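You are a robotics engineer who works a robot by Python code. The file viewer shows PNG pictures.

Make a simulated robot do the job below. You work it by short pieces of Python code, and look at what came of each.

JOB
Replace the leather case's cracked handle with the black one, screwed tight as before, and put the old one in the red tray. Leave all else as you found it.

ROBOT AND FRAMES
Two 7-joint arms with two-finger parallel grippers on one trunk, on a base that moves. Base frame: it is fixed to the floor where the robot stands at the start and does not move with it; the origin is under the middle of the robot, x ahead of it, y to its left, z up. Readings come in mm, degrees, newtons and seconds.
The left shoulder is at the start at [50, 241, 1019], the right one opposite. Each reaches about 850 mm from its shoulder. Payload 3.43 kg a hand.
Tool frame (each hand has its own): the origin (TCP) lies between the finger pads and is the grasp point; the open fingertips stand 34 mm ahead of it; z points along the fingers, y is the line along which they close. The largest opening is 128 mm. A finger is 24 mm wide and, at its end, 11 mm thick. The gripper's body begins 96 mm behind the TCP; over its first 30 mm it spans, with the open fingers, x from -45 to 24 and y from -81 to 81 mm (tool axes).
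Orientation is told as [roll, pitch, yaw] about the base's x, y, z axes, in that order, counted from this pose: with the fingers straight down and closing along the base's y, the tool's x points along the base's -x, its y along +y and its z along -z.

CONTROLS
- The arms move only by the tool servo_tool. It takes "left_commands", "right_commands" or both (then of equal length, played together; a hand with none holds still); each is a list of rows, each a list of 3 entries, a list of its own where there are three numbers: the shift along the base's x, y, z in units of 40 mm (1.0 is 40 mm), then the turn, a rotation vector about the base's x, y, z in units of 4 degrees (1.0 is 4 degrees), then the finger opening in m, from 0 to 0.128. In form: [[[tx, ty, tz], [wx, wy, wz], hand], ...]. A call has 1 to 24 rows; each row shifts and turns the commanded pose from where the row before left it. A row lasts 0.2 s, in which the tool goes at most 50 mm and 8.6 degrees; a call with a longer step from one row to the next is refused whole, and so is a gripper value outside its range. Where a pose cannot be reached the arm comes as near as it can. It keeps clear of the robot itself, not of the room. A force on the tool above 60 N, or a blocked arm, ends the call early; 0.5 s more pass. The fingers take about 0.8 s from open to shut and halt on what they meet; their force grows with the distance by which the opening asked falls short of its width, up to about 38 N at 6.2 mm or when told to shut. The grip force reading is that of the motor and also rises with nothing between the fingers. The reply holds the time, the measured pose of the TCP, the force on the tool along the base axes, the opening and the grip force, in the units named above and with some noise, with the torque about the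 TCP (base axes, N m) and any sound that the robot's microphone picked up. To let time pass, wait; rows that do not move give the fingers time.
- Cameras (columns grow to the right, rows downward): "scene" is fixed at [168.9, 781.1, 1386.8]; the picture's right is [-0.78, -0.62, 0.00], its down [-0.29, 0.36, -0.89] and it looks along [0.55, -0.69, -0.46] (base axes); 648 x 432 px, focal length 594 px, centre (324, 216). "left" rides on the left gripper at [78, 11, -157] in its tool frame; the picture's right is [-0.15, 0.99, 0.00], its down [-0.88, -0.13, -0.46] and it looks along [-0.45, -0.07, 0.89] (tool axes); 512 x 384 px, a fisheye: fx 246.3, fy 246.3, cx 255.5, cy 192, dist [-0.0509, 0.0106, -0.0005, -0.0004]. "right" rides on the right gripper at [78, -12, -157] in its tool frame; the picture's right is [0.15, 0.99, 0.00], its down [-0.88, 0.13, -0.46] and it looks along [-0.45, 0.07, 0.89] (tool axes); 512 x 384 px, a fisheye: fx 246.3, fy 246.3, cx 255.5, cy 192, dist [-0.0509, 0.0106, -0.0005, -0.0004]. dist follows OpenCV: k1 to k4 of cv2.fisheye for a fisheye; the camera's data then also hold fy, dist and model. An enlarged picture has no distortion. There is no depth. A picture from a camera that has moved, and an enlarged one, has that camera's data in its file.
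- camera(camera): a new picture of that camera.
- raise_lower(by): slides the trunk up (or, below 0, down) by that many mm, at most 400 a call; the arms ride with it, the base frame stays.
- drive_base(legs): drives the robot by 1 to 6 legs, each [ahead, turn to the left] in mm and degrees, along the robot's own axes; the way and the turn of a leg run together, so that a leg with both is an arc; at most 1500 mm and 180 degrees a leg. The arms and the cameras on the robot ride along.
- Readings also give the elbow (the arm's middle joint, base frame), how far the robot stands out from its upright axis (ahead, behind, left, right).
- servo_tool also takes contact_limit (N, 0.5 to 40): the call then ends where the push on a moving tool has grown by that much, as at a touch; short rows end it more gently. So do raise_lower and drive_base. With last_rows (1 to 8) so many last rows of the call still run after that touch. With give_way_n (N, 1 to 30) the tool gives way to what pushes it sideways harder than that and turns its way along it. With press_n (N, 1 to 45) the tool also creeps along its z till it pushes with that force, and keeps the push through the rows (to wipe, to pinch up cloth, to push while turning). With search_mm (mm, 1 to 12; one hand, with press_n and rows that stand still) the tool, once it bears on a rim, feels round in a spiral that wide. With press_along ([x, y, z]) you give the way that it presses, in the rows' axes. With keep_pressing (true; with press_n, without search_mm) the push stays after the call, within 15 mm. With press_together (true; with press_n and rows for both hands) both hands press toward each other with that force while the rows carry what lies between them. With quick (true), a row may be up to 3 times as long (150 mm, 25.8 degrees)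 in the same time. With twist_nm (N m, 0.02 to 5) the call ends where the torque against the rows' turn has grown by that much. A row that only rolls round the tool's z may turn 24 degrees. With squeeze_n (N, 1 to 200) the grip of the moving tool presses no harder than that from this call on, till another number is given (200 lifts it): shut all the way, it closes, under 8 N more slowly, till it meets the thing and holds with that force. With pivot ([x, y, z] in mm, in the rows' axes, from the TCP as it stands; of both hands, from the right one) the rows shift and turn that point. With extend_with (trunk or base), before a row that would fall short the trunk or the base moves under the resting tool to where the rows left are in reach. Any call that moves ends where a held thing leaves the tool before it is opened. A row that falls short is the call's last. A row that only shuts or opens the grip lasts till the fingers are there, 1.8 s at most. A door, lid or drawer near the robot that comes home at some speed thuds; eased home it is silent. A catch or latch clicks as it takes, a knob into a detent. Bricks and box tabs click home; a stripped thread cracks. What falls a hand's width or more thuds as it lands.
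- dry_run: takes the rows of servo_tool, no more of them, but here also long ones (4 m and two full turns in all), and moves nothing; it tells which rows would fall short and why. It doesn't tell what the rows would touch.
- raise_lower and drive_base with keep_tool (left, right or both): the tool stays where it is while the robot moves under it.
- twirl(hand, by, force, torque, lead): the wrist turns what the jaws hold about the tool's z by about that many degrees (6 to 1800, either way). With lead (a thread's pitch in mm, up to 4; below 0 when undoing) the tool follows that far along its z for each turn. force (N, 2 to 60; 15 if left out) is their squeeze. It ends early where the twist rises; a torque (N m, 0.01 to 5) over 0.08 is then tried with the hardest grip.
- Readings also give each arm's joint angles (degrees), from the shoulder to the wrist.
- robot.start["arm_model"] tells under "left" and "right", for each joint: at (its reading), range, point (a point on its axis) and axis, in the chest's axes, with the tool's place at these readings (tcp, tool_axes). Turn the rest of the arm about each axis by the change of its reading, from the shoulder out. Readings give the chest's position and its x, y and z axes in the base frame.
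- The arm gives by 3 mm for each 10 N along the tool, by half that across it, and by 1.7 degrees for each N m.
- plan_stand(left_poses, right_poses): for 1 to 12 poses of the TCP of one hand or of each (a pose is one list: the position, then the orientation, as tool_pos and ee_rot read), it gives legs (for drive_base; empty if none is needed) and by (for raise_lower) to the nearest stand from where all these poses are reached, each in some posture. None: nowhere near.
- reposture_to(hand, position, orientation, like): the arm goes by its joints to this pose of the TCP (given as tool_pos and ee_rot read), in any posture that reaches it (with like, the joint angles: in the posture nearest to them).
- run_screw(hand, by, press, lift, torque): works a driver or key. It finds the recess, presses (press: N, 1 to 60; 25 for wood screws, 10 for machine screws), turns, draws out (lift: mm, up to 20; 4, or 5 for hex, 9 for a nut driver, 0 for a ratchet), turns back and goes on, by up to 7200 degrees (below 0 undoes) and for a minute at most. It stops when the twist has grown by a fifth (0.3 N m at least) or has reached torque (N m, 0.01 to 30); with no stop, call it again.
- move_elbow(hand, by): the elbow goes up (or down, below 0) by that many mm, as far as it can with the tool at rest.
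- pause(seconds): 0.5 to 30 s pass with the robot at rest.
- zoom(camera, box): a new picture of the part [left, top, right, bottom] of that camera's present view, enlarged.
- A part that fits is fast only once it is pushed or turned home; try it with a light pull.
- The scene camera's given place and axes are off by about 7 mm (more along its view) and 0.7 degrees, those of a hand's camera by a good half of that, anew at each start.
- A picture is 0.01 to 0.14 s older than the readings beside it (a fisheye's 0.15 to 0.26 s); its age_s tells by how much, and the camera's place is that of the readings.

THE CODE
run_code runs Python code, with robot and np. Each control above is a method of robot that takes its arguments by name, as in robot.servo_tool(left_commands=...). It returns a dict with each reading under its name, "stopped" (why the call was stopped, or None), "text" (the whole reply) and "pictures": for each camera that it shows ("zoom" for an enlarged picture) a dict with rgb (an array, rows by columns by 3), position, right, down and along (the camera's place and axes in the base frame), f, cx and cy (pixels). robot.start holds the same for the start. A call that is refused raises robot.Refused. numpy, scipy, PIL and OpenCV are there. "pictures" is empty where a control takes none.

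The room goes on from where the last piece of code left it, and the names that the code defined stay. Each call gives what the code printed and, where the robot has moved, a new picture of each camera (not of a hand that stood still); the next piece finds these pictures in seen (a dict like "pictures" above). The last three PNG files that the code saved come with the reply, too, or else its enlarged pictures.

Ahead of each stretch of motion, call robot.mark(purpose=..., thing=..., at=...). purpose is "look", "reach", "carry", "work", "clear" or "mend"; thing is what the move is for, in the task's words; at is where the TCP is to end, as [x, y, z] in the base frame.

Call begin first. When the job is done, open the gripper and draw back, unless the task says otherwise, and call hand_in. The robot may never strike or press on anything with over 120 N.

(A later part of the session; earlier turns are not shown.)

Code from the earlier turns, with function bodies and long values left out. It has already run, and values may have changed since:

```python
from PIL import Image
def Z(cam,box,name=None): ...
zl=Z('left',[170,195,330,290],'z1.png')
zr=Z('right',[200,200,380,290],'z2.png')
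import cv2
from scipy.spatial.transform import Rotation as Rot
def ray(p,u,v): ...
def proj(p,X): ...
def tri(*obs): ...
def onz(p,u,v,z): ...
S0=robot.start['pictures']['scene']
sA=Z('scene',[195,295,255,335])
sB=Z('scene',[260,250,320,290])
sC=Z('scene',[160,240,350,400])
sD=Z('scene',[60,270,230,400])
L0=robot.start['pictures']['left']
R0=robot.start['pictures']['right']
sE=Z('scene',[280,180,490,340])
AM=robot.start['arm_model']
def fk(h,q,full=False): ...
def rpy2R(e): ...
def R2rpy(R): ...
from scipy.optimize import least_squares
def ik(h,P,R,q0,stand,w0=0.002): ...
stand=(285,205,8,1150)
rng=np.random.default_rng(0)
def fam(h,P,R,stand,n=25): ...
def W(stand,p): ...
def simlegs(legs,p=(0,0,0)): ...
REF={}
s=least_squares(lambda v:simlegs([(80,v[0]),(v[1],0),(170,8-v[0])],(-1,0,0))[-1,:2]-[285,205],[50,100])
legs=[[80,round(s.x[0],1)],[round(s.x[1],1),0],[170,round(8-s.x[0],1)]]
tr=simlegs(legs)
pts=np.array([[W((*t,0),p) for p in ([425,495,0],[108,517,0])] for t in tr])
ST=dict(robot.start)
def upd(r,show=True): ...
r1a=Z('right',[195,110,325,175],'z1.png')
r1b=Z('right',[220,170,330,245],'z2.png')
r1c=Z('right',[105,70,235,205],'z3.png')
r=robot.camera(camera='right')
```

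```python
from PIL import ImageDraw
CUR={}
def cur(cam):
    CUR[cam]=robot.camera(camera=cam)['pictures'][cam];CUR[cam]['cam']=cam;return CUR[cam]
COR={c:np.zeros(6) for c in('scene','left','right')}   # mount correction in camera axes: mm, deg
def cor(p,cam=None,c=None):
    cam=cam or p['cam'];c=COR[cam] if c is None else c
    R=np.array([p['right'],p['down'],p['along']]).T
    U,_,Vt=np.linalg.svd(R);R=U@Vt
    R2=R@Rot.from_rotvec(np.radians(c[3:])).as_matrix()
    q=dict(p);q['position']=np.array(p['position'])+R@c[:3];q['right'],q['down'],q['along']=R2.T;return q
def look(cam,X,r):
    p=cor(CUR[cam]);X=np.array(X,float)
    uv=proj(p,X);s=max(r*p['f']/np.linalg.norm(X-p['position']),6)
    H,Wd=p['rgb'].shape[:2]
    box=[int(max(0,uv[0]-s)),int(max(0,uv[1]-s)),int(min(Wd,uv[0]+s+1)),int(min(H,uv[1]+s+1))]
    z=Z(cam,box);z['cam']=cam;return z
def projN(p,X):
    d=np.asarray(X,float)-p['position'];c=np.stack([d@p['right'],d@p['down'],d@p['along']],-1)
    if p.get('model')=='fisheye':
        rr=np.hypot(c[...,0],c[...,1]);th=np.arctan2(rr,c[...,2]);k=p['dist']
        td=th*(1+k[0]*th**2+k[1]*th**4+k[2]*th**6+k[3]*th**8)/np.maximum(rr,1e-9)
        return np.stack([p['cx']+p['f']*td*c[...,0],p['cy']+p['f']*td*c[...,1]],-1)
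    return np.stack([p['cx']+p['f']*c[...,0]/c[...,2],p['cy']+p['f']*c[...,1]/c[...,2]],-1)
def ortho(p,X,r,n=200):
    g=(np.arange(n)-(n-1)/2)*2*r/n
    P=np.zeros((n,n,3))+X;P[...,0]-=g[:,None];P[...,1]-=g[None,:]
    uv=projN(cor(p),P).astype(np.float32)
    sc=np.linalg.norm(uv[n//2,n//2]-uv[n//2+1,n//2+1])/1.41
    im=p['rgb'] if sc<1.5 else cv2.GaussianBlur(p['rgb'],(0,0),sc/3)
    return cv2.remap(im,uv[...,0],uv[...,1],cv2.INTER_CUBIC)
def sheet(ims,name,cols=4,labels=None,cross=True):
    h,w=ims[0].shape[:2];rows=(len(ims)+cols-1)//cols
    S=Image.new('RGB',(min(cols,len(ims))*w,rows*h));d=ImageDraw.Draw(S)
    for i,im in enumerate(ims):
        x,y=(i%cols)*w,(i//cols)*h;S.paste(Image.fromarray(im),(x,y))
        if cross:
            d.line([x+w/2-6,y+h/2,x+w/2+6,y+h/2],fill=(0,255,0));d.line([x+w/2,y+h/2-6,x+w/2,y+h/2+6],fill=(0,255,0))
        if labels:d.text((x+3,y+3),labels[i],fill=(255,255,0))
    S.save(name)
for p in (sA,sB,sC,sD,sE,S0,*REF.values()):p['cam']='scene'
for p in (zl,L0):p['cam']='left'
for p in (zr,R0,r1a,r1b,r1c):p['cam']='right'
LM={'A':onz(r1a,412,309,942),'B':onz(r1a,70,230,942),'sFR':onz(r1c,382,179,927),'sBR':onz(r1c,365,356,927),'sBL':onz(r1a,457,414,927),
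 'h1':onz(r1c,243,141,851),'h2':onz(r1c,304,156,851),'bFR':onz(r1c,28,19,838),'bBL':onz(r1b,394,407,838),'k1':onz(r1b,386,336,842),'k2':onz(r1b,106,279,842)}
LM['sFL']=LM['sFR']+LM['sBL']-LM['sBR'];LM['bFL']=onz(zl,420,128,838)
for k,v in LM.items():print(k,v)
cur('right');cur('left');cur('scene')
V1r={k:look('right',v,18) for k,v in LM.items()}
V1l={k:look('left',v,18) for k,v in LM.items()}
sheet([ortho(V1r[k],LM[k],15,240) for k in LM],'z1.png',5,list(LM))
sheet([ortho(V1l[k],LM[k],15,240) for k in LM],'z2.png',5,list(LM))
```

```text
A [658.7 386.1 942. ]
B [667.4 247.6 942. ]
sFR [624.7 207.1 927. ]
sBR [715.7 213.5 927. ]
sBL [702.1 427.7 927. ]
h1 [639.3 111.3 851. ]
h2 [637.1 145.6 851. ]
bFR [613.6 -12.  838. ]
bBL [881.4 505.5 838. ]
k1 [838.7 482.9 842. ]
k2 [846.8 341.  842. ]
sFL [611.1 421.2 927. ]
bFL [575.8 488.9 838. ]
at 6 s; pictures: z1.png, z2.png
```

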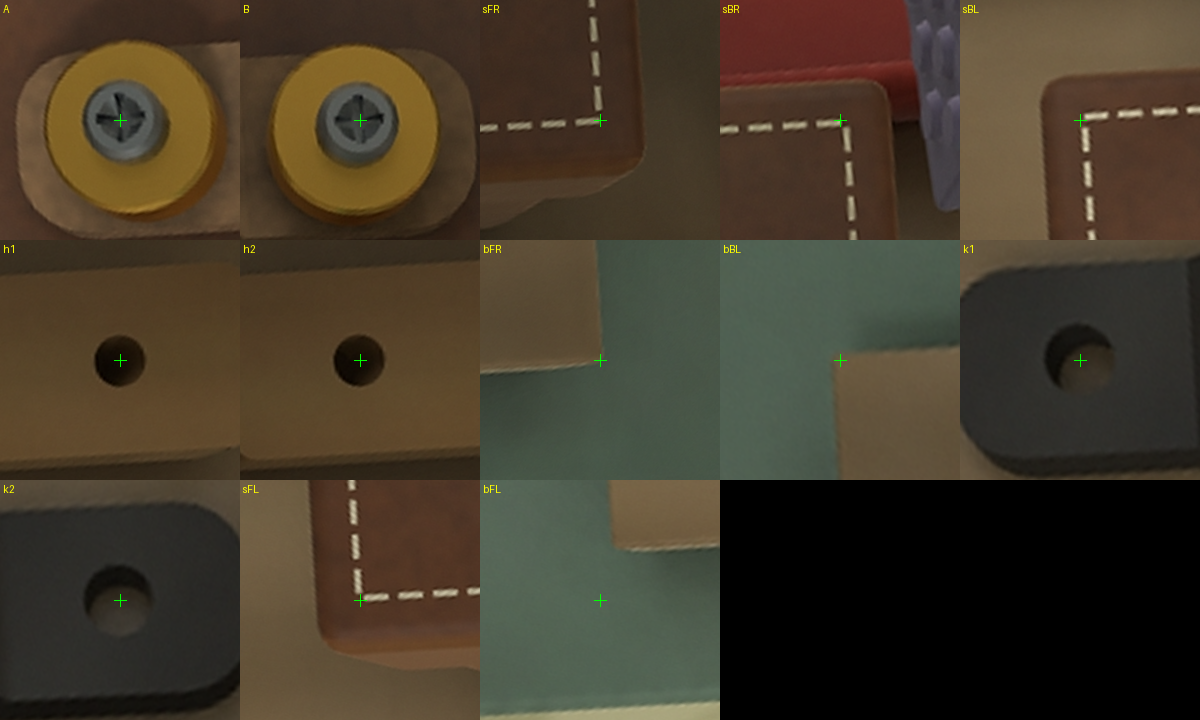

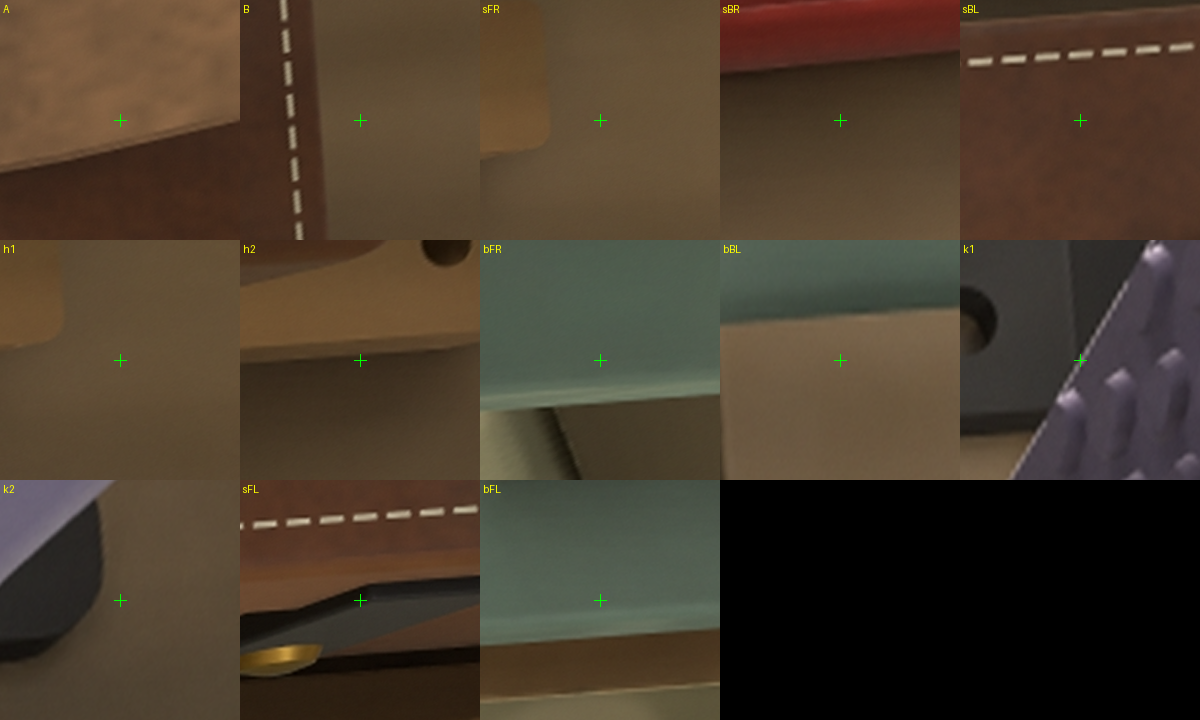

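```python
V1l={k:look('left',v+np.array([8,30,0]),45) for k,v in LM.items()}
sheet([ortho(V1l[k],LM[k]+[8,30,0],40,240) for k in LM],'z2.png',5,list(LM))
print({a:(np.round(b,4).tolist() if a in('position','right','down','along') else None) for a,b in CUR['left'].items()})
print({a:(np.round(b,4).tolist() if a in('position','right','down','along') else None) for a,b in seen['left'].items()})
l1a=Z('left',[30,110,200,245],'z1.png');l1a['cam']='left'
```

```text
{'position': [523.7, 666.6, 1289.6], 'right': [-0.0008, 1.0, -0.0011], 'down': [0.8901, 0.0013, 0.4558], 'along': [0.4558, -0.0007, -0.8901], 'f': None, 'cx': None, 'cy': None, 'fy': None, 'dist': None, 'model': None, 'age_s': None, 'rgb': None, 'cam': None}
{'position': [523.7, 666.6, 1289.6], 'right': [-0.0008, 1.0, -0.0011], 'down': [0.8901, 0.0013, 0.4558], 'along': [0.4558, -0.0007, -0.8901], 'f': None, 'cx': None, 'cy': None, 'fy': None, 'dist': None, 'model': None, 'age_s': None, 'rgb': None}
at 6 s; pictures: z2.png, z1.png
```

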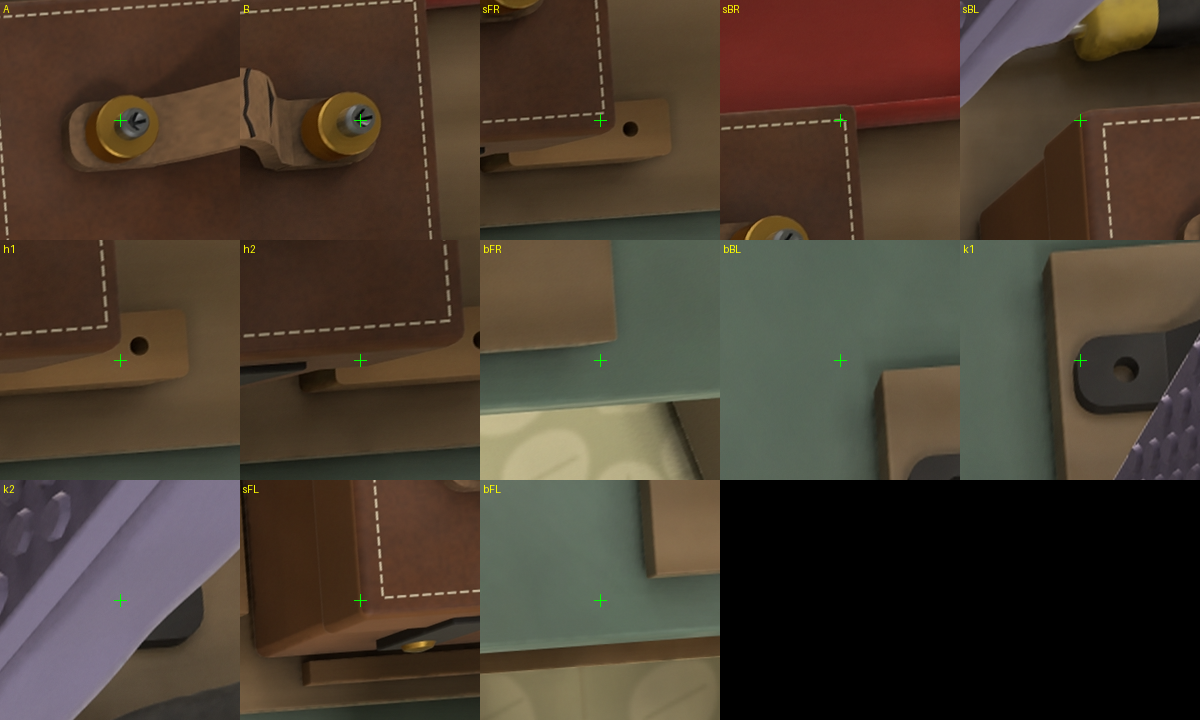

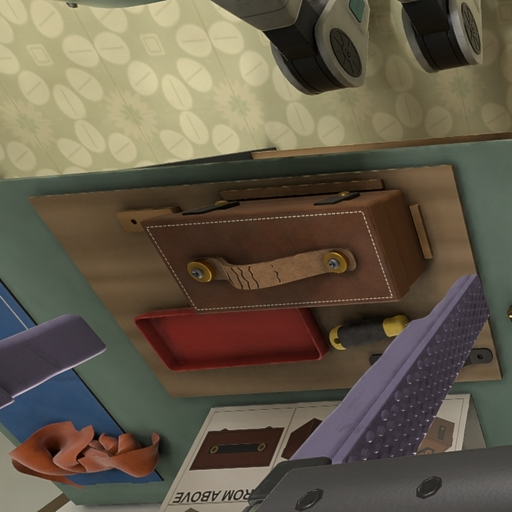

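```python
OBS=[]  # (view, name, picture(no rgb), u, v, sigma in mrad)
def slim(p): return {k:v for k,v in p.items() if k!='rgb'}
def ob(view,name,p,u,v,s=0.6): OBS.append((view,name,slim(p),float(u),float(v),s))
def o2w(X,r,n,px,py):
    px%=n;py%=n
    return np.array(X,float)+[-(py-(n-1)/2)*2*r/n,-(px-(n-1)/2)*2*r/n,0]
def obo(view,name,p,X,r,n,px,py,s=0.6):
    u,v=projN(cor(p),o2w(X,r,n,px,py));ob(view,name,p,u,v,s)
for k,(x,y) in dict(A=(120,118),B=(360,120),sFR=(600,121),sBR=(845,122),sBL=(1085,117),h1=(120,360),h2=(359,360),bFR=(603,365),bBL=(834,353),k1=(1079.5,358.5),k2=(118,600),sFL=(358,598),bFL=(613,550)).items():
    obo('r1',k,V1r[k],LM[k],15,240,x,y)
for k,(x,y) in dict(A=(136,121),B=(364,118),sFR=(604,114),sBR=(845,121),sBL=(1104,124),h1=(139,346),bFR=(617,340),bBL=(883,370),k1=(1126,370),sFL=(383,597),bFL=(655,576)).items():
    obo('l1',k,V1l[k],LM[k]+[8,30,0],40,240,x,y,0.8)
ob('s','A',sA,283,201);ob('s','B',sB,325,156);ob('s','sFL',sC,251,306);ob('s','sFR',sC,531,84);ob('s','sBR',sB,240,25);ob('s','sBL',REF['drv'],362,188)
ob('s','k1',sD,143,268);ob('s','k2',sD,401,104);ob('s','bBL',sD,40,263);ob('s','bFR',sE,402,212,1)
ob('l0','A',zl,308,320,1.5);ob('l0','B',zl,113,351,1.5);ob('l0','sFL',zl,352,246,1.2);ob('l0','sFR',zl,45,297,1.2);ob('l0','bFL',zl,420,128,1.5)
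ob('r0','sFR',zr,284,275,1.5);ob('r0','h1',zr,163,219,1.5);ob('r0','h2',zr,200,222,1.5);ob('r0','bFR',zr,31,168,1.5)
SAMEZ=[('A','B'),('sFR','sBR'),('sFR','sBL'),('sFR','sFL'),('h1','h2'),('bFR','bBL'),('bFR','bFL'),('k1','k2')]
KNOWN=[]  # (name, axis, value, sigma)
VSIG={'l0':(3,.3),'r0':(3,.3),'s':(.01,.001)}
EXTRA=[]
def BA(show=True,vs=(0.3,0.04)):
    names=sorted({o[1] for o in OBS});views=sorted({o[0] for o in OBS});cams=['scene','left','right']
    ni=np.array([names.index(o[1]) for o in OBS]);vi=np.array([views.index(o[0]) for o in OBS]);ci=np.array([cams.index(o[2]['cam']) for o in OBS])
    Rn=[];dc=[]
    for o in OBS:
        p=cor(o[2],c=np.zeros(6));R=np.array([p['right'],p['down'],p['along']]).T;Rn.append(R);dc.append(R.T@ray(p,o[3],o[4])[1])
    Rn=np.array(Rn);dc=np.array(dc);Pn=np.array([o[2]['position'] for o in OBS]);sg=np.array([o[5] for o in OBS])
    vsig=np.array([[VSIG.get(v,vs)[0]]*3+[VSIG.get(v,vs)[1]]*3 for v in views])
    csig=np.array([[5,5,8,.45,.45,.45],[2.5,2.5,4,.25,.25,.25],[2.5,2.5,4,.25,.25,.25]])
    def un(x): return x[:18].reshape(3,6),x[18:18+3*len(names)].reshape(-1,3),x[18+3*len(names):].reshape(-1,6)
    def res(x):
        C,X,V=un(x);c=C[ci]+V[vi]
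        d=np.einsum('nji,nj->ni',Rn,X[ni]-Pn)-c[:,:3]
        d=Rot.from_rotvec(-np.radians(c[:,3:])).apply(d);d/=np.linalg.norm(d,axis=1)[:,None]
        return (d-dc)*1000
    def f(x):
        C,X,V=un(x);e=res(x)/sg[:,None];n=np.linalg.norm(e,axis=1)[:,None];e=e/(1+(n/3)**2)**.25
        ex=[(X[names.index(a),2]-X[names.index(b),2])/.15 for a,b in SAMEZ if a in names and b in names]+[(X[names.index(a),i]-v)/s for a,i,v,s in KNOWN]
        for g in EXTRA: ex+=list(g(dict(zip(cams,C)),dict(zip(names,X))))
        return np.r_[e.ravel(),(C/csig).ravel(),(V/vsig).ravel(),ex]
    x0=np.r_[np.ravel([COR[c] for c in cams]),np.ravel([LM[n] for n in names]),np.zeros(6*len(views))]
    s=least_squares(f,x0,x_scale='jac');C,X,V=un(s.x);sd=un(np.sqrt(np.diag(np.linalg.pinv(s.jac.T@s.jac))))
    for c,v in zip(cams,C):COR[c]=v
    for n,v in zip(names,X):LM[n]=v
    if show:
        for i,c in enumerate(cams):print(c,np.round(C[i],2).tolist(),'+-',np.round(sd[0][i],2).tolist())
        for i,n in enumerate(names):print(n,X[i],'+-',sd[1][i])
        e=np.linalg.norm(res(s.x),axis=1)
        for i,v in enumerate(views):print(v,np.round(V[i],2).tolist(),'rms mrad',round(float(np.sqrt((e[vi==i]**2).mean())),2),[OBS[j][1] for j in np.where((vi==i)&(e>3*sg))[0]])
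BA()
```

```text
scene [-4.41, -4.0, -9.1, -0.53, -0.46, 0.05] +- [2.57, 2.86, 3.54, 0.15, 0.17, 0.13]
left [0.23, -3.4, -5.64, 0.17, -0.37, 0.33] +- [2.01, 1.84, 2.63, 0.14, 0.13, 0.15]
right [-1.8, 1.79, 7.26, 0.12, -0.19, -0.25] +- [2.21, 1.86, 2.7, 0.14, 0.17, 0.15]
A [668.  388.7 919.3] +- [2.4 2.  3.3]
B [677.3 243.7 919.3] +- [2.5 2.5 3.3]
bBL [894.8 509.7 818.9] +- [3.5 2.2 3.9]
bFL [586.6 490.  818.8] +- [2.3 2.  3.9]
bFR [620.2 -25.1 818.9] +- [2.7 4.1 3.9]
h1 [647.  102.9 831.7] +- [2.6 3.3 3.9]
h2 [644.6 138.4 831.7] +- [2.6 3.1 3.9]
k1 [849.6 485.5 824.4] +- [3.2 2.2 3.9]
k2 [858.7 340.5 824.4] +- [3.3 2.4 3.9]
sBL [713.  431.4 904.3] +- [2.5 2.  3.4]
sBR [727.5 207.4 904.3] +- [2.7 2.7 3.4]
sFL [617.9 425.2 904.3] +- [2.3 2.  3.4]
sFR [632.3 201.1 904.3] +- [2.4 2.7 3.4]
l0 [0.8, 0.17, 1.93, -0.17, -0.0, -0.11] rms mrad 2.28 []
l1 [-0.0, -0.05, -0.05, 0.01, -0.01, 0.01] rms mrad 0.39 []
r0 [-0.2, 1.52, 0.83, -0.13, -0.05, -0.33] rms mrad 1.23 []
r1 [-0.02, 0.01, 0.03, 0.01, -0.0, -0.0] rms mrad 0.23 []
s [-0.0, -0.0, -0.0, -0.0, -0.0, 0.0] rms mrad 0.53 []
at 6 s; pictures: none, as the robot has not moved
```

```python
def grid(p,X,r,n=900,step=10,name=None,gain=1.0):
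    im=Image.fromarray(np.clip(ortho(p,np.array(X,float),r,n)*float(gain),0,255).astype(np.uint8));d=ImageDraw.Draw(im,'RGBA')
    for x in np.arange(np.ceil((X[0]-r)/step)*step,X[0]+r,step):
        py=(n-1)/2-(x-X[0])*n/(2*r);d.line([0,py,n,py],fill=(0,255,255,60));d.text((2,py-10),'%g'%x,fill=(255,255,0))
    for y in np.arange(np.ceil((X[1]-r)/step)*step,X[1]+r,step):
        px=(n-1)/2-(y-X[1])*n/(2*r);d.line([px,0,px,n],fill=(0,255,255,60));d.text((px+2,n-12),'%g'%y,fill=(255,255,0))
    if name: im.save(name)
    return np.array(im)
grid(r1b,[810,400,835],125,1000,10,'z1.png',1.5)
f1=Z('right',[140,135,200,195]);f2=Z('right',[320,160,380,220]);f3=Z('left',[145,168,205,228]);f4=Z('left',[315,145,375,205])
f1['cam']=f2['cam']='right';f3['cam']=f4['cam']='left'
sheet([f['rgb'] for f in (f1,f2,f3,f4)],'z2.png',2,cross=False)
```

```text
at 6 s; pictures: z1.png, z2.png
```

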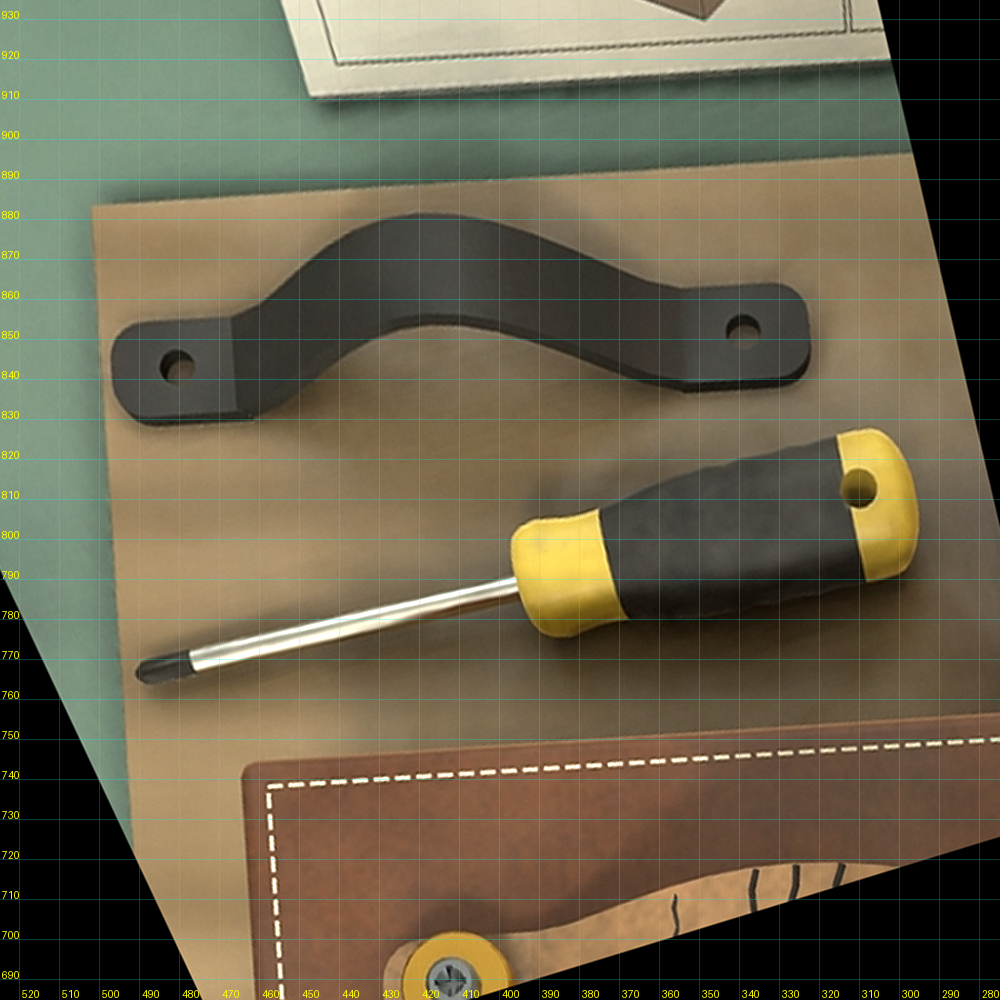

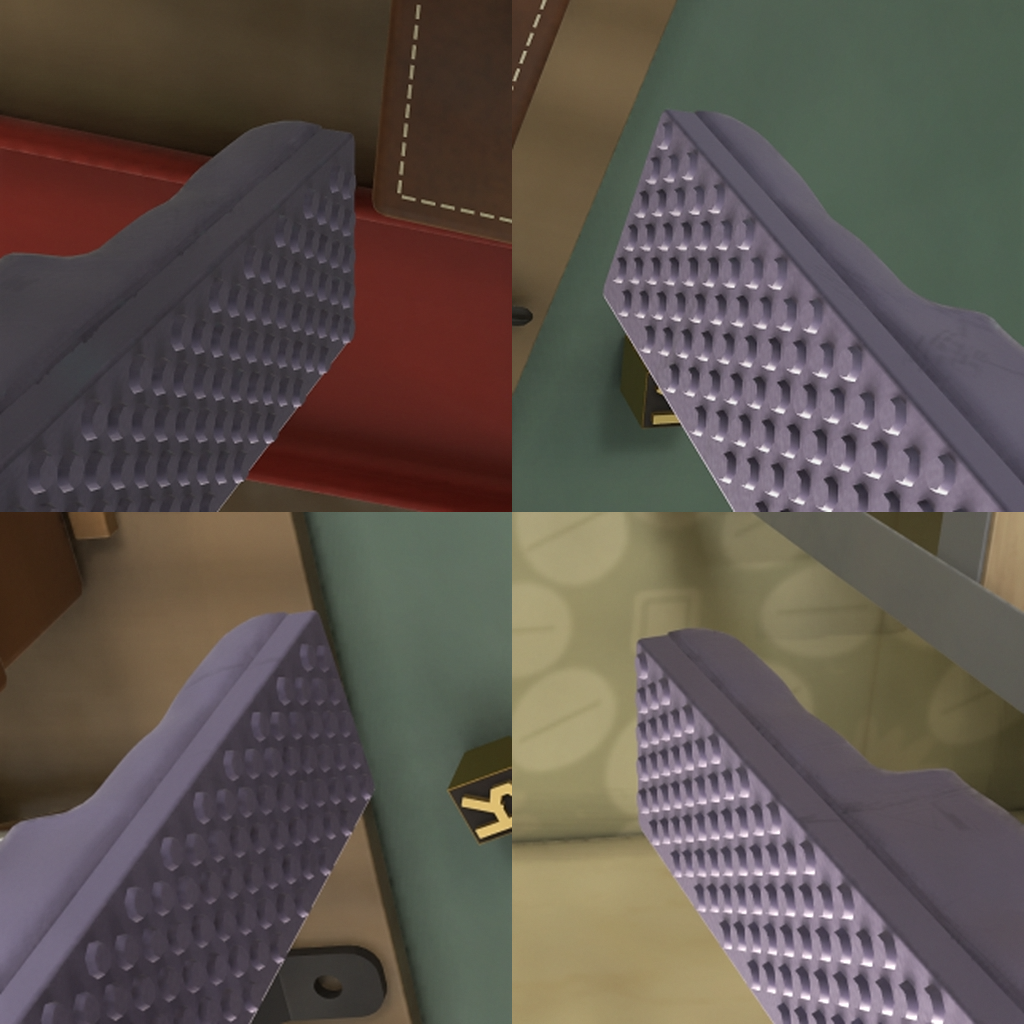

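```python
MNT={}
for h,p,t in (('left',L0,[77.6,11.4,-157.2]),('right',R0,[77.6,-11.6,-157.2])):
    T=np.array(AM[h]['tool_axes']).T;R=np.array([p['right'],p['down'],p['along']]).T
    M=T.T@R;U,_,Vt=np.linalg.svd(M);MNT[h]=[np.array(t,float),U@Vt];print(h,np.round(MNT[h][1].T,4).tolist())
def toolpose(h,p=None):
    p=p or CUR[h];R=np.array([p['right'],p['down'],p['along']]).T;U,_,Vt=np.linalg.svd(R);T=U@Vt@MNT[h][1].T
    return np.array(p['position'])-T@MNT[h][0],T
def intool(p):
    q=dict(p);h=p['cam'];q['position']=MNT[h][0];q['right'],q['down'],q['along']=MNT[h][1].T;return q
FOB=[(f1,355,133,(1,-1),128),(f1,353,338,(-1,-1),128),(f2,153,110,(1,1),128),(f2,91,295,(-1,1),128),(f3,317,100,(1,-1),128),(f3,375,278,(-1,-1),128),(f4,124,128,(1,1),128),(f4,125,303,(-1,1),128)]
FOB=[(slim(a),*b) for a,*b in FOB]
def fing(C,X):
    out=[]
    for p,u,v,(sx,sy),g in FOB:
        o,d=ray(cor(intool(p),c=C[p['cam']]),u,v);P=np.array([12*sx,(g/2+.3)*sy,34]);out+=list(np.cross(P-o,d)/0.5)
    return out
for p,u,v,s,g in FOB: print(p['cam'],s,onz(cor(intool(p)),u,v,34),onz(intool(p),u,v,34))
EXTRA[:]=[fing];BA()
for p,u,v,s,g in FOB: print(p['cam'],s,onz(cor(intool(p)),u,v,34))
print(toolpose('left')[0],toolpose('right')[0])
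```

```text
left [[-0.148, 0.989, -0.0008], [-0.8803, -0.1321, -0.4556], [-0.4507, -0.0667, 0.8902]]
right [[0.147, 0.9891, -0.0005], [-0.8807, 0.1306, -0.4554], [-0.4503, 0.0674, 0.8903]]
right (1, -1) [ 10.6 -65.6  34. ] [ 13.8 -65.3  34. ]
right (-1, -1) [-14.  -65.7  34. ] [-11.5 -65.5  34. ]
right (1, 1) [10.4 67.7 34. ] [13.  72.3 34. ]
right (-1, 1) [-13.9  67.8  34. ] [-12.2  72.3  34. ]
left (1, -1) [  9.7 -67.5  34. ] [  4.2 -66.   34. ]
left (-1, -1) [-14.4 -67.5  34. ] [-19.5 -65.9  34. ]
left (1, 1) [ 9.5 65.9 34. ] [ 5. 65. 34.]
left (-1, 1) [-13.1  65.7  34. ] [-17.3  65.1  34. ]
scene [-4.85, 0.44, -6.97, -0.61, -0.45, 0.02] +- [1.99, 2.26, 1.72, 0.14, 0.14, 0.11]
left [0.63, -5.6, 0.16, 0.19, -0.35, 0.35] +- [0.47, 0.55, 0.72, 0.13, 0.1, 0.09]
right [-2.49, -0.36, 13.24, 0.15, -0.18, -0.24] +- [0.64, 0.51, 0.69, 0.13, 0.15, 0.11]
A [668.9 388.5 912.2] +- [0.7 0.5 1. ]
B [678.2 243.2 912.2] +- [0.8 0.7 1. ]
bBL [896.3 509.8 811.4] +- [1.5 0.8 1.5]
bFL [587.3 490.1 811.4] +- [0.8 0.6 1.5]
bFR [621.  -26.2 811.4] +- [1.1 2.1 1.5]
h1 [647.9 102.1 824.3] +- [1.  1.5 1.7]
h2 [645.5 137.7 824.3] +- [1.  1.3 1.7]
k1 [851.  485.6 816.9] +- [1.3 0.7 1.5]
k2 [860.1 340.3 816.9] +- [1.4 0.9 1.5]
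sBL [714.1 431.3 897.1] +- [0.8 0.6 1.1]
sBR [728.5 206.8 897.1] +- [0.9 0.9 1.1]
sFL [618.8 425.1 897.2] +- [0.7 0.5 1.1]
sFR [633.2 200.5 897.1] +- [0.8 0.9 1.1]
l0 [0.51, -0.02, 1.82, -0.15, -0.03, -0.11] rms mrad 2.23 []
l1 [-0.01, -0.01, -0.05, 0.0, -0.01, 0.0] rms mrad 0.37 []
r0 [-0.34, 1.25, 0.59, -0.1, -0.07, -0.32] rms mrad 1.2 []
r1 [-0.01, -0.01, 0.03, 0.01, -0.0, 0.0] rms mrad 0.22 []
s [-0.0, 0.0, -0.0, -0.0, -0.0, 0.0] rms mrad 0.51 []
right (1, -1) [ 11.9 -64.4  34. ]
right (-1, -1) [-11.8 -64.5  34. ]
right (1, 1) [11.7 64.4 34. ]
right (-1, 1) [-11.8  64.5  34. ]
left (1, -1) [ 11.4 -64.5  34. ]
left (-1, -1) [-12.  -64.6  34. ]
left (1, 1) [11.2 64.5 34. ]
left (-1, 1) [-10.7  64.4  34. ]
[ 602.2  666.6 1132.4] [ 644.   308.  1133.5]
at 6 s; pictures: none, as the robot has not moved
```

```python
from scipy.spatial.transform import Slerp
GRIP={'left':0.128,'right':0.128}
LOG=[]
def pose(h):
    cur(h);return toolpose(h)
def path(P0,R0_,wps,g0,v=36,w=7.0,n=None,blend=25):
    # wps: list of (P,R,grip or None); returns poses per row, corners rounded, eased
    Ps=[np.array(P0,float)];Rs=[R0_];Gs=[g0]
    for P,R,g in wps:
        Ps.append(np.array(P,float));Rs.append(Rs[-1] if R is None else R);Gs.append(Gs[-1] if g is None else g)
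    Ps=np.array(Ps);RR=Rot.from_matrix(np.array(Rs))
    L=np.linalg.norm(np.diff(Ps,axis=0),axis=1);A=np.degrees((RR[1:]*RR[:-1].inv()).magnitude())
    c=np.maximum(np.maximum(L/v,A/w),1e-4);T=np.r_[0,np.cumsum(c)]
    N=n or max(2,int(np.ceil(T[-1]+1.4)))
    wt=np.minimum(np.minimum((np.arange(N)+1)/2.6,(N-np.arange(N))/2.6),1);t=np.minimum(np.cumsum(wt)/wt.sum()*T[-1],T[-1])
    P=np.stack([np.interp(t,T,Ps[:,i]) for i in range(3)],1)
    for k in range(1,len(Ps)-1):
        b=min(blend,L[k-1]/2,L[k]/2)
        if b<1: continue
        t0=T[k]-c[k-1]*b/L[k-1];t1=T[k]+c[k]*b/L[k];a=Ps[k]+(Ps[k-1]-Ps[k])*b/L[k-1];e=Ps[k]+(Ps[k+1]-Ps[k])*b/L[k]
        for i in np.where((t>t0)&(t<t1))[0]:
            s=(t[i]-t0)/(t1-t0);P[i]=(1-s)**2*a+2*s*(1-s)*Ps[k]+s*s*e
    return P,Slerp(T,RR)(t),np.interp(t,T,Gs)
def mkrows(P0,R0_,P,R,G):
    rows=[];p=np.array(P0,float);r=Rot.from_matrix(R0_)
    for i in range(len(P)):
        rows.append([((P[i]-p)/40).tolist(),(np.degrees((R[i]*r.inv()).as_rotvec())/4).tolist(),float(np.clip(G[i],0,.128))]);p=P[i];r=R[i]
    return rows
def brief(r,hs=('left','right')):
    print('t',r.get('t'),'stopped:',r['stopped'],'chest z',r.get('chest position',[0,0,0])[2])
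    known=('t:','left_','right_','trunk','robot x','stands','chest')
    for l in r['text'].split('\n'):
        if not l.startswith(known):print('  >>',l)
    for h in hs:
        P,T=pose(h);LOG.append((h,P,T,np.array(r[h+'_tool_pos']),np.array(r[h+'_ee_rot'])))
        print(' ',h,np.round(P,2).tolist(),np.round(R2rpy(T),2).tolist(),'F',r[h+'_contact_force'],'M',r[h+'_moment'],'gap',r[h+'_finger_gap'],'gf',r[h+'_gripper_force'],'q',r[h+'_joint angles'])
def move(left=None,right=None,v=36,w=7.0,n=None,blend=25,dry=False,hold=0,**kw):
    jobs={h:x for h,x in(('left',left),('right',right)) if x is not None}
    st={h:pose(h) for h in jobs}
    N=n or max(len(path(*st[h],jobs[h],GRIP[h],v,w,None,blend)[0]) for h in jobs)
    rows={h:mkrows(*st[h],*path(*st[h],jobs[h],GRIP[h],v,w,N,blend)) for h in jobs}
    for h in rows: rows[h]+=[[[0,0,0],[0,0,0],rows[h][-1][2]]]*hold
    N+=hold
    if dry:
        k=int(np.ceil(N/24));d={}
        for h in jobs:
            P,R,G=path(*st[h],jobs[h],GRIP[h],v,w,min(N,24),blend);d[h+'_commands']=mkrows(*st[h],P,R,G)
        r=robot.dry_run(**d);print(N,'rows;',r['text']);return r
    for i in range(0,N,24):
        r=robot.servo_tool(**{h+'_commands':rows[h][i:i+24] for h in rows},**kw);upd(r,False)
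        for h in rows:GRIP[h]=rows[h][i:i+24][-1][2]
        if r['stopped']:break
    brief(r,list(jobs));return r
def Rz(yaw):return rpy2R([0,0,yaw])
def Rx(a):return Rot.from_euler('x',a,degrees=True).as_matrix()
RL_H=Rx(-35)@Rz(-90);RR_H=Rx(55)@Rz(-90)
print(RL_H.T.round(2).tolist(),RR_H.T.round(2).tolist())
stand=(286,206,8.4,1128)
print(ik('right',[690,170,1160],RR_H,ST['right_joint angles'],stand),ik('right',[690,327,1090],RR_H,ST['right_joint angles'],stand))
QL=[105,20,-100,81,105,-90,-25]
print(ik('left',[690,370,1060],RL_H,QL,stand),ik('left',[790,385,850],Rz(-77.5),QL,stand),ik('left',[790,385,960],Rz(-77.5),QL,stand))
robot.mark(purpose='reach',thing='screwdriver (working height at the bench)',at=[644,308,1243])
r=upd(robot.raise_lower(by=110),False);brief(r)
def snap(view,cam,names,r=18):
    cur(cam);out={}
    for k in names:
        uv=proj(cor(CUR[cam]),LM[k]);H,Wd=CUR[cam]['rgb'].shape[:2]
        if 8<uv[0]<Wd-8 and 8<uv[1]<H-8 and (LM[k]-CUR[cam]['position'])@CUR[cam]['along']>0: out[k]=look(cam,LM[k],r)
    SN[view]=out;return out
SN={'r1':V1r,'l1':V1l}
snap('r2','right',list(LM));snap('l2','left',list(LM))
move(right=[([690,170,1160],RR_H,0.06)],dry=True)
```

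```text
[[-0.0, 0.82, -0.57], [1.0, 0.0, -0.0], [0.0, -0.57, -0.82]] [[-0.0, 0.57, 0.82], [1.0, 0.0, 0.0], [0.0, 0.82, -0.57]]
(array([125.2,  63.1, -98.7, 115.3, -38.1,  55.3, -33.4]), np.float64(0.0002071386551709111)) (array([ 121.8,   35.8, -108.4,  113.1,  -48.1,   28.2,  -21.8]), np.float64(0.0011514450415456771))
(array([100.6,  49.3, -80.7, 102.6, 124.3, -79.1, -42.2]), np.float64(0.0001477318036880564)) (array([  94.7,   21.5, -105. ,   79. ,   96.9,  -77.8,  -29.6]), np.float64(1.571302275093659e-05)) (array([104.4,  21.8, -99.7,  78.1, 103.9, -88.7, -30.9]), np.float64(9.737588094412671e-06))
t 7.7 stopped: None chest z 1128.6
  left [603.08, 666.58, 1242.92] [-0.11, -0.0, 8.49] F [0.6, -0.3, -0.3] M [0.0, 0.03, 0.01] gap 128.0 gf 0.0 q [-10.4, 136.6, 30.5, 74.6, 133.5, -111.7, 10.7]
  right [644.7, 308.87, 1243.21] [0.01, -0.0, 8.34] F [0.0, -0.9, -0.1] M [0.01, -0.01, 0.02] gap 128.1 gf 0.1 q [133.1, -3.7, -81.7, 57.0, -53.6, 115.0, -107.6]
17 rows; every row is in reach
at 8 s; pictures: scene, right, left, 112_zoom.png, 113_zoom.png, 114_zoom.png
```

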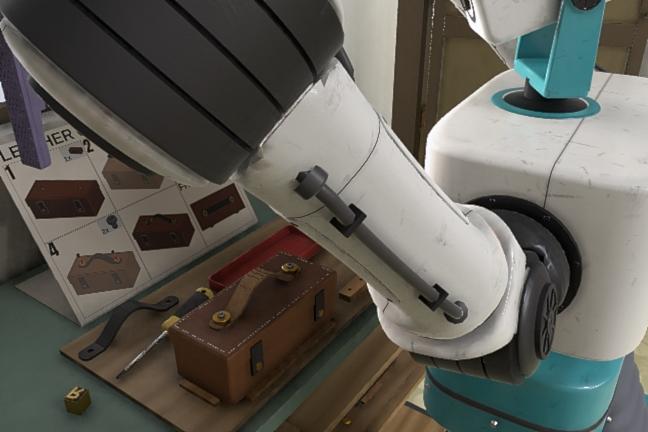

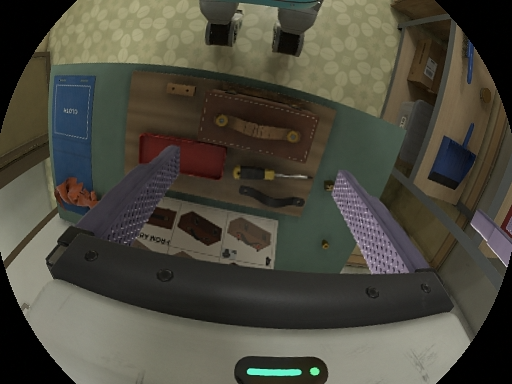

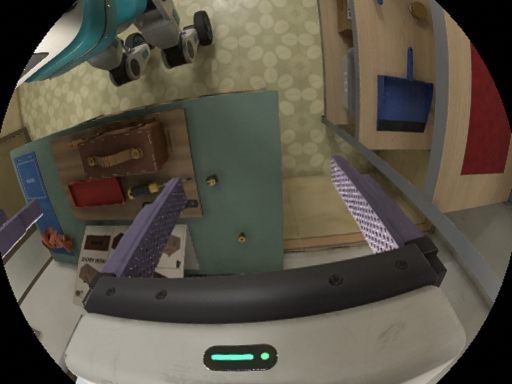

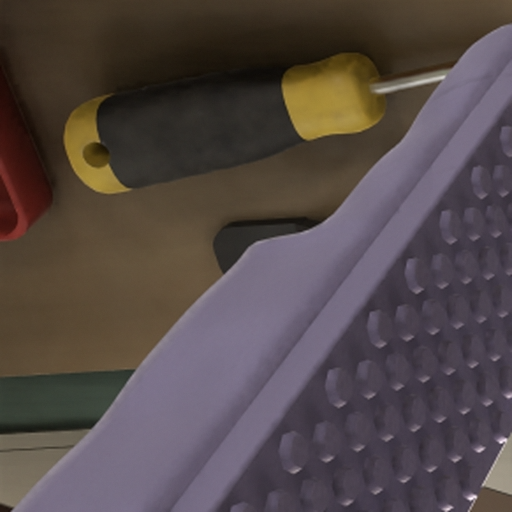

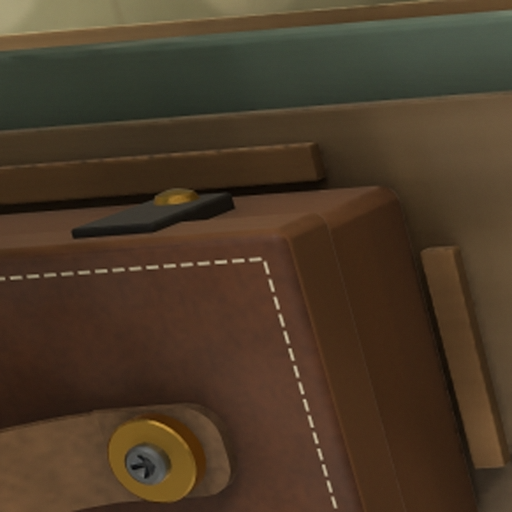

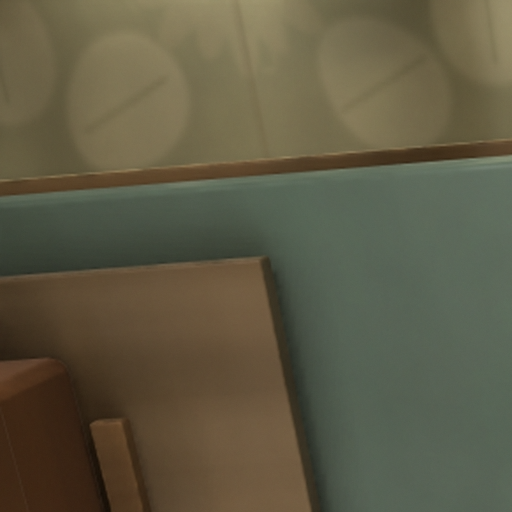

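```python
snap('s2','scene',list(LM))
robot.mark(purpose='reach',thing='screwdriver (right hand ready to take it from behind)',at=[690,170,1160])
r=move(right=[([690,170,1160],RR_H,0.06)])
snap('r3','right',list(LM))
TPL={}
def mktpl():
    for o in OBS:
        if o[0]=='r1':
            k=o[1];X=onz(cor(V1r[k]),o[3],o[4],LM[k][2]);TPL[k]=ortho(V1r[k],X,16,320)
def feat(im):
    g=cv2.GaussianBlur(np.log(im.astype(np.float32)+12),(0,0),2.0);return g
def match(view,skip=(),name=None,thr=0.75,add=True):
    ims=[];labs=[];OBS[:]=[o for o in OBS if o[0]!=view or not add];res={}
    for k,p in SN[view].items():
        if k not in TPL or k in skip: continue
        im=ortho(p,LM[k],16,320);rr=38 if k in('A','B') else 70
        t=feat(TPL[k])[160-rr:160+rr,160-rr:160+rr];m=cv2.matchTemplate(feat(im),t,cv2.TM_CCOEFF_NORMED);_,sc,_,(x,y)=cv2.minMaxLoc(m)
        x+=rr-.5;y+=rr-.5
        if sc>thr:
            res[k]=o2w(LM[k],16,320,x,y)-LM[k]
            if add: obo(view,k,p,LM[k],16,320,x,y,0.5 if k[0] in'sh' else 1.0)
        im=im.copy();cv2.drawMarker(im,(int(x+.5),int(y+.5)),(255,0,255),cv2.MARKER_TILTED_CROSS,14,1);ims.append(cv2.resize(im,(200,200),interpolation=cv2.INTER_AREA));labs.append('%s %s %.2f'%(view,k,sc))
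    if name:sheet(ims,name,7,labs)
    return res
mktpl()
for v,nm in(('r2',None),('l2','z1.png'),('s2','z2.png'),('r3','z3.png')): print(v,{k:x[:2] for k,x in match(v,name=nm).items()})
```

```text
t 11.8 stopped: None chest z 1129.0
  >> right joints allow a turn about the tool's z of: [230.0, -150.0]
  right [689.43, 169.23, 1160.44] [0.3, 54.82, -90.0] F [-0.2, 0.1, 0.5] M [-0.01, 0.03, 0.0] gap 59.0 gf 0.2 q [124.9, 63.7, -98.3, 115.8, -38.7, 55.3, -33.1]
r2 {'A': array([-0.1,  2.3]), 'B': array([0.1, 2. ]), 'sFR': array([0.1, 1.7]), 'sBR': array([0.2, 1.9]), 'sBL': array([-0.1,  2.3]), 'h1': array([0. , 1.7]), 'h2': array([-0.1,  1.8]), 'bFR': array([0. , 1.7]), 'bBL': array([0. , 2.9]), 'k1': array([0.2, 2.6]), 'k2': array([0.2, 2.4]), 'sFL': array([-0.3,  2.3]), 'bFL': array([-0.2,  2.4])}
l2 {'sBR': array([0.8, 0.1]), 'h1': array([ 0.5, -0.2]), 'bFR': array([ 0.2, -0.6])}
s2 {'h1': array([-1. ,  0.4]), 'h2': array([-1. ,  0.3])}
r3 {'sFR': array([ 0.6, -1. ]), 'sBL': array([ 1.4, -2.3]), 'bBL': array([ 1.7, -3.5]), 'k1': array([ 1.4, -3.9]), 'bFL': array([ 2.9, -3.4])}
at 12 s; pictures: scene, right, z1.png, z2.png, z3.png
```

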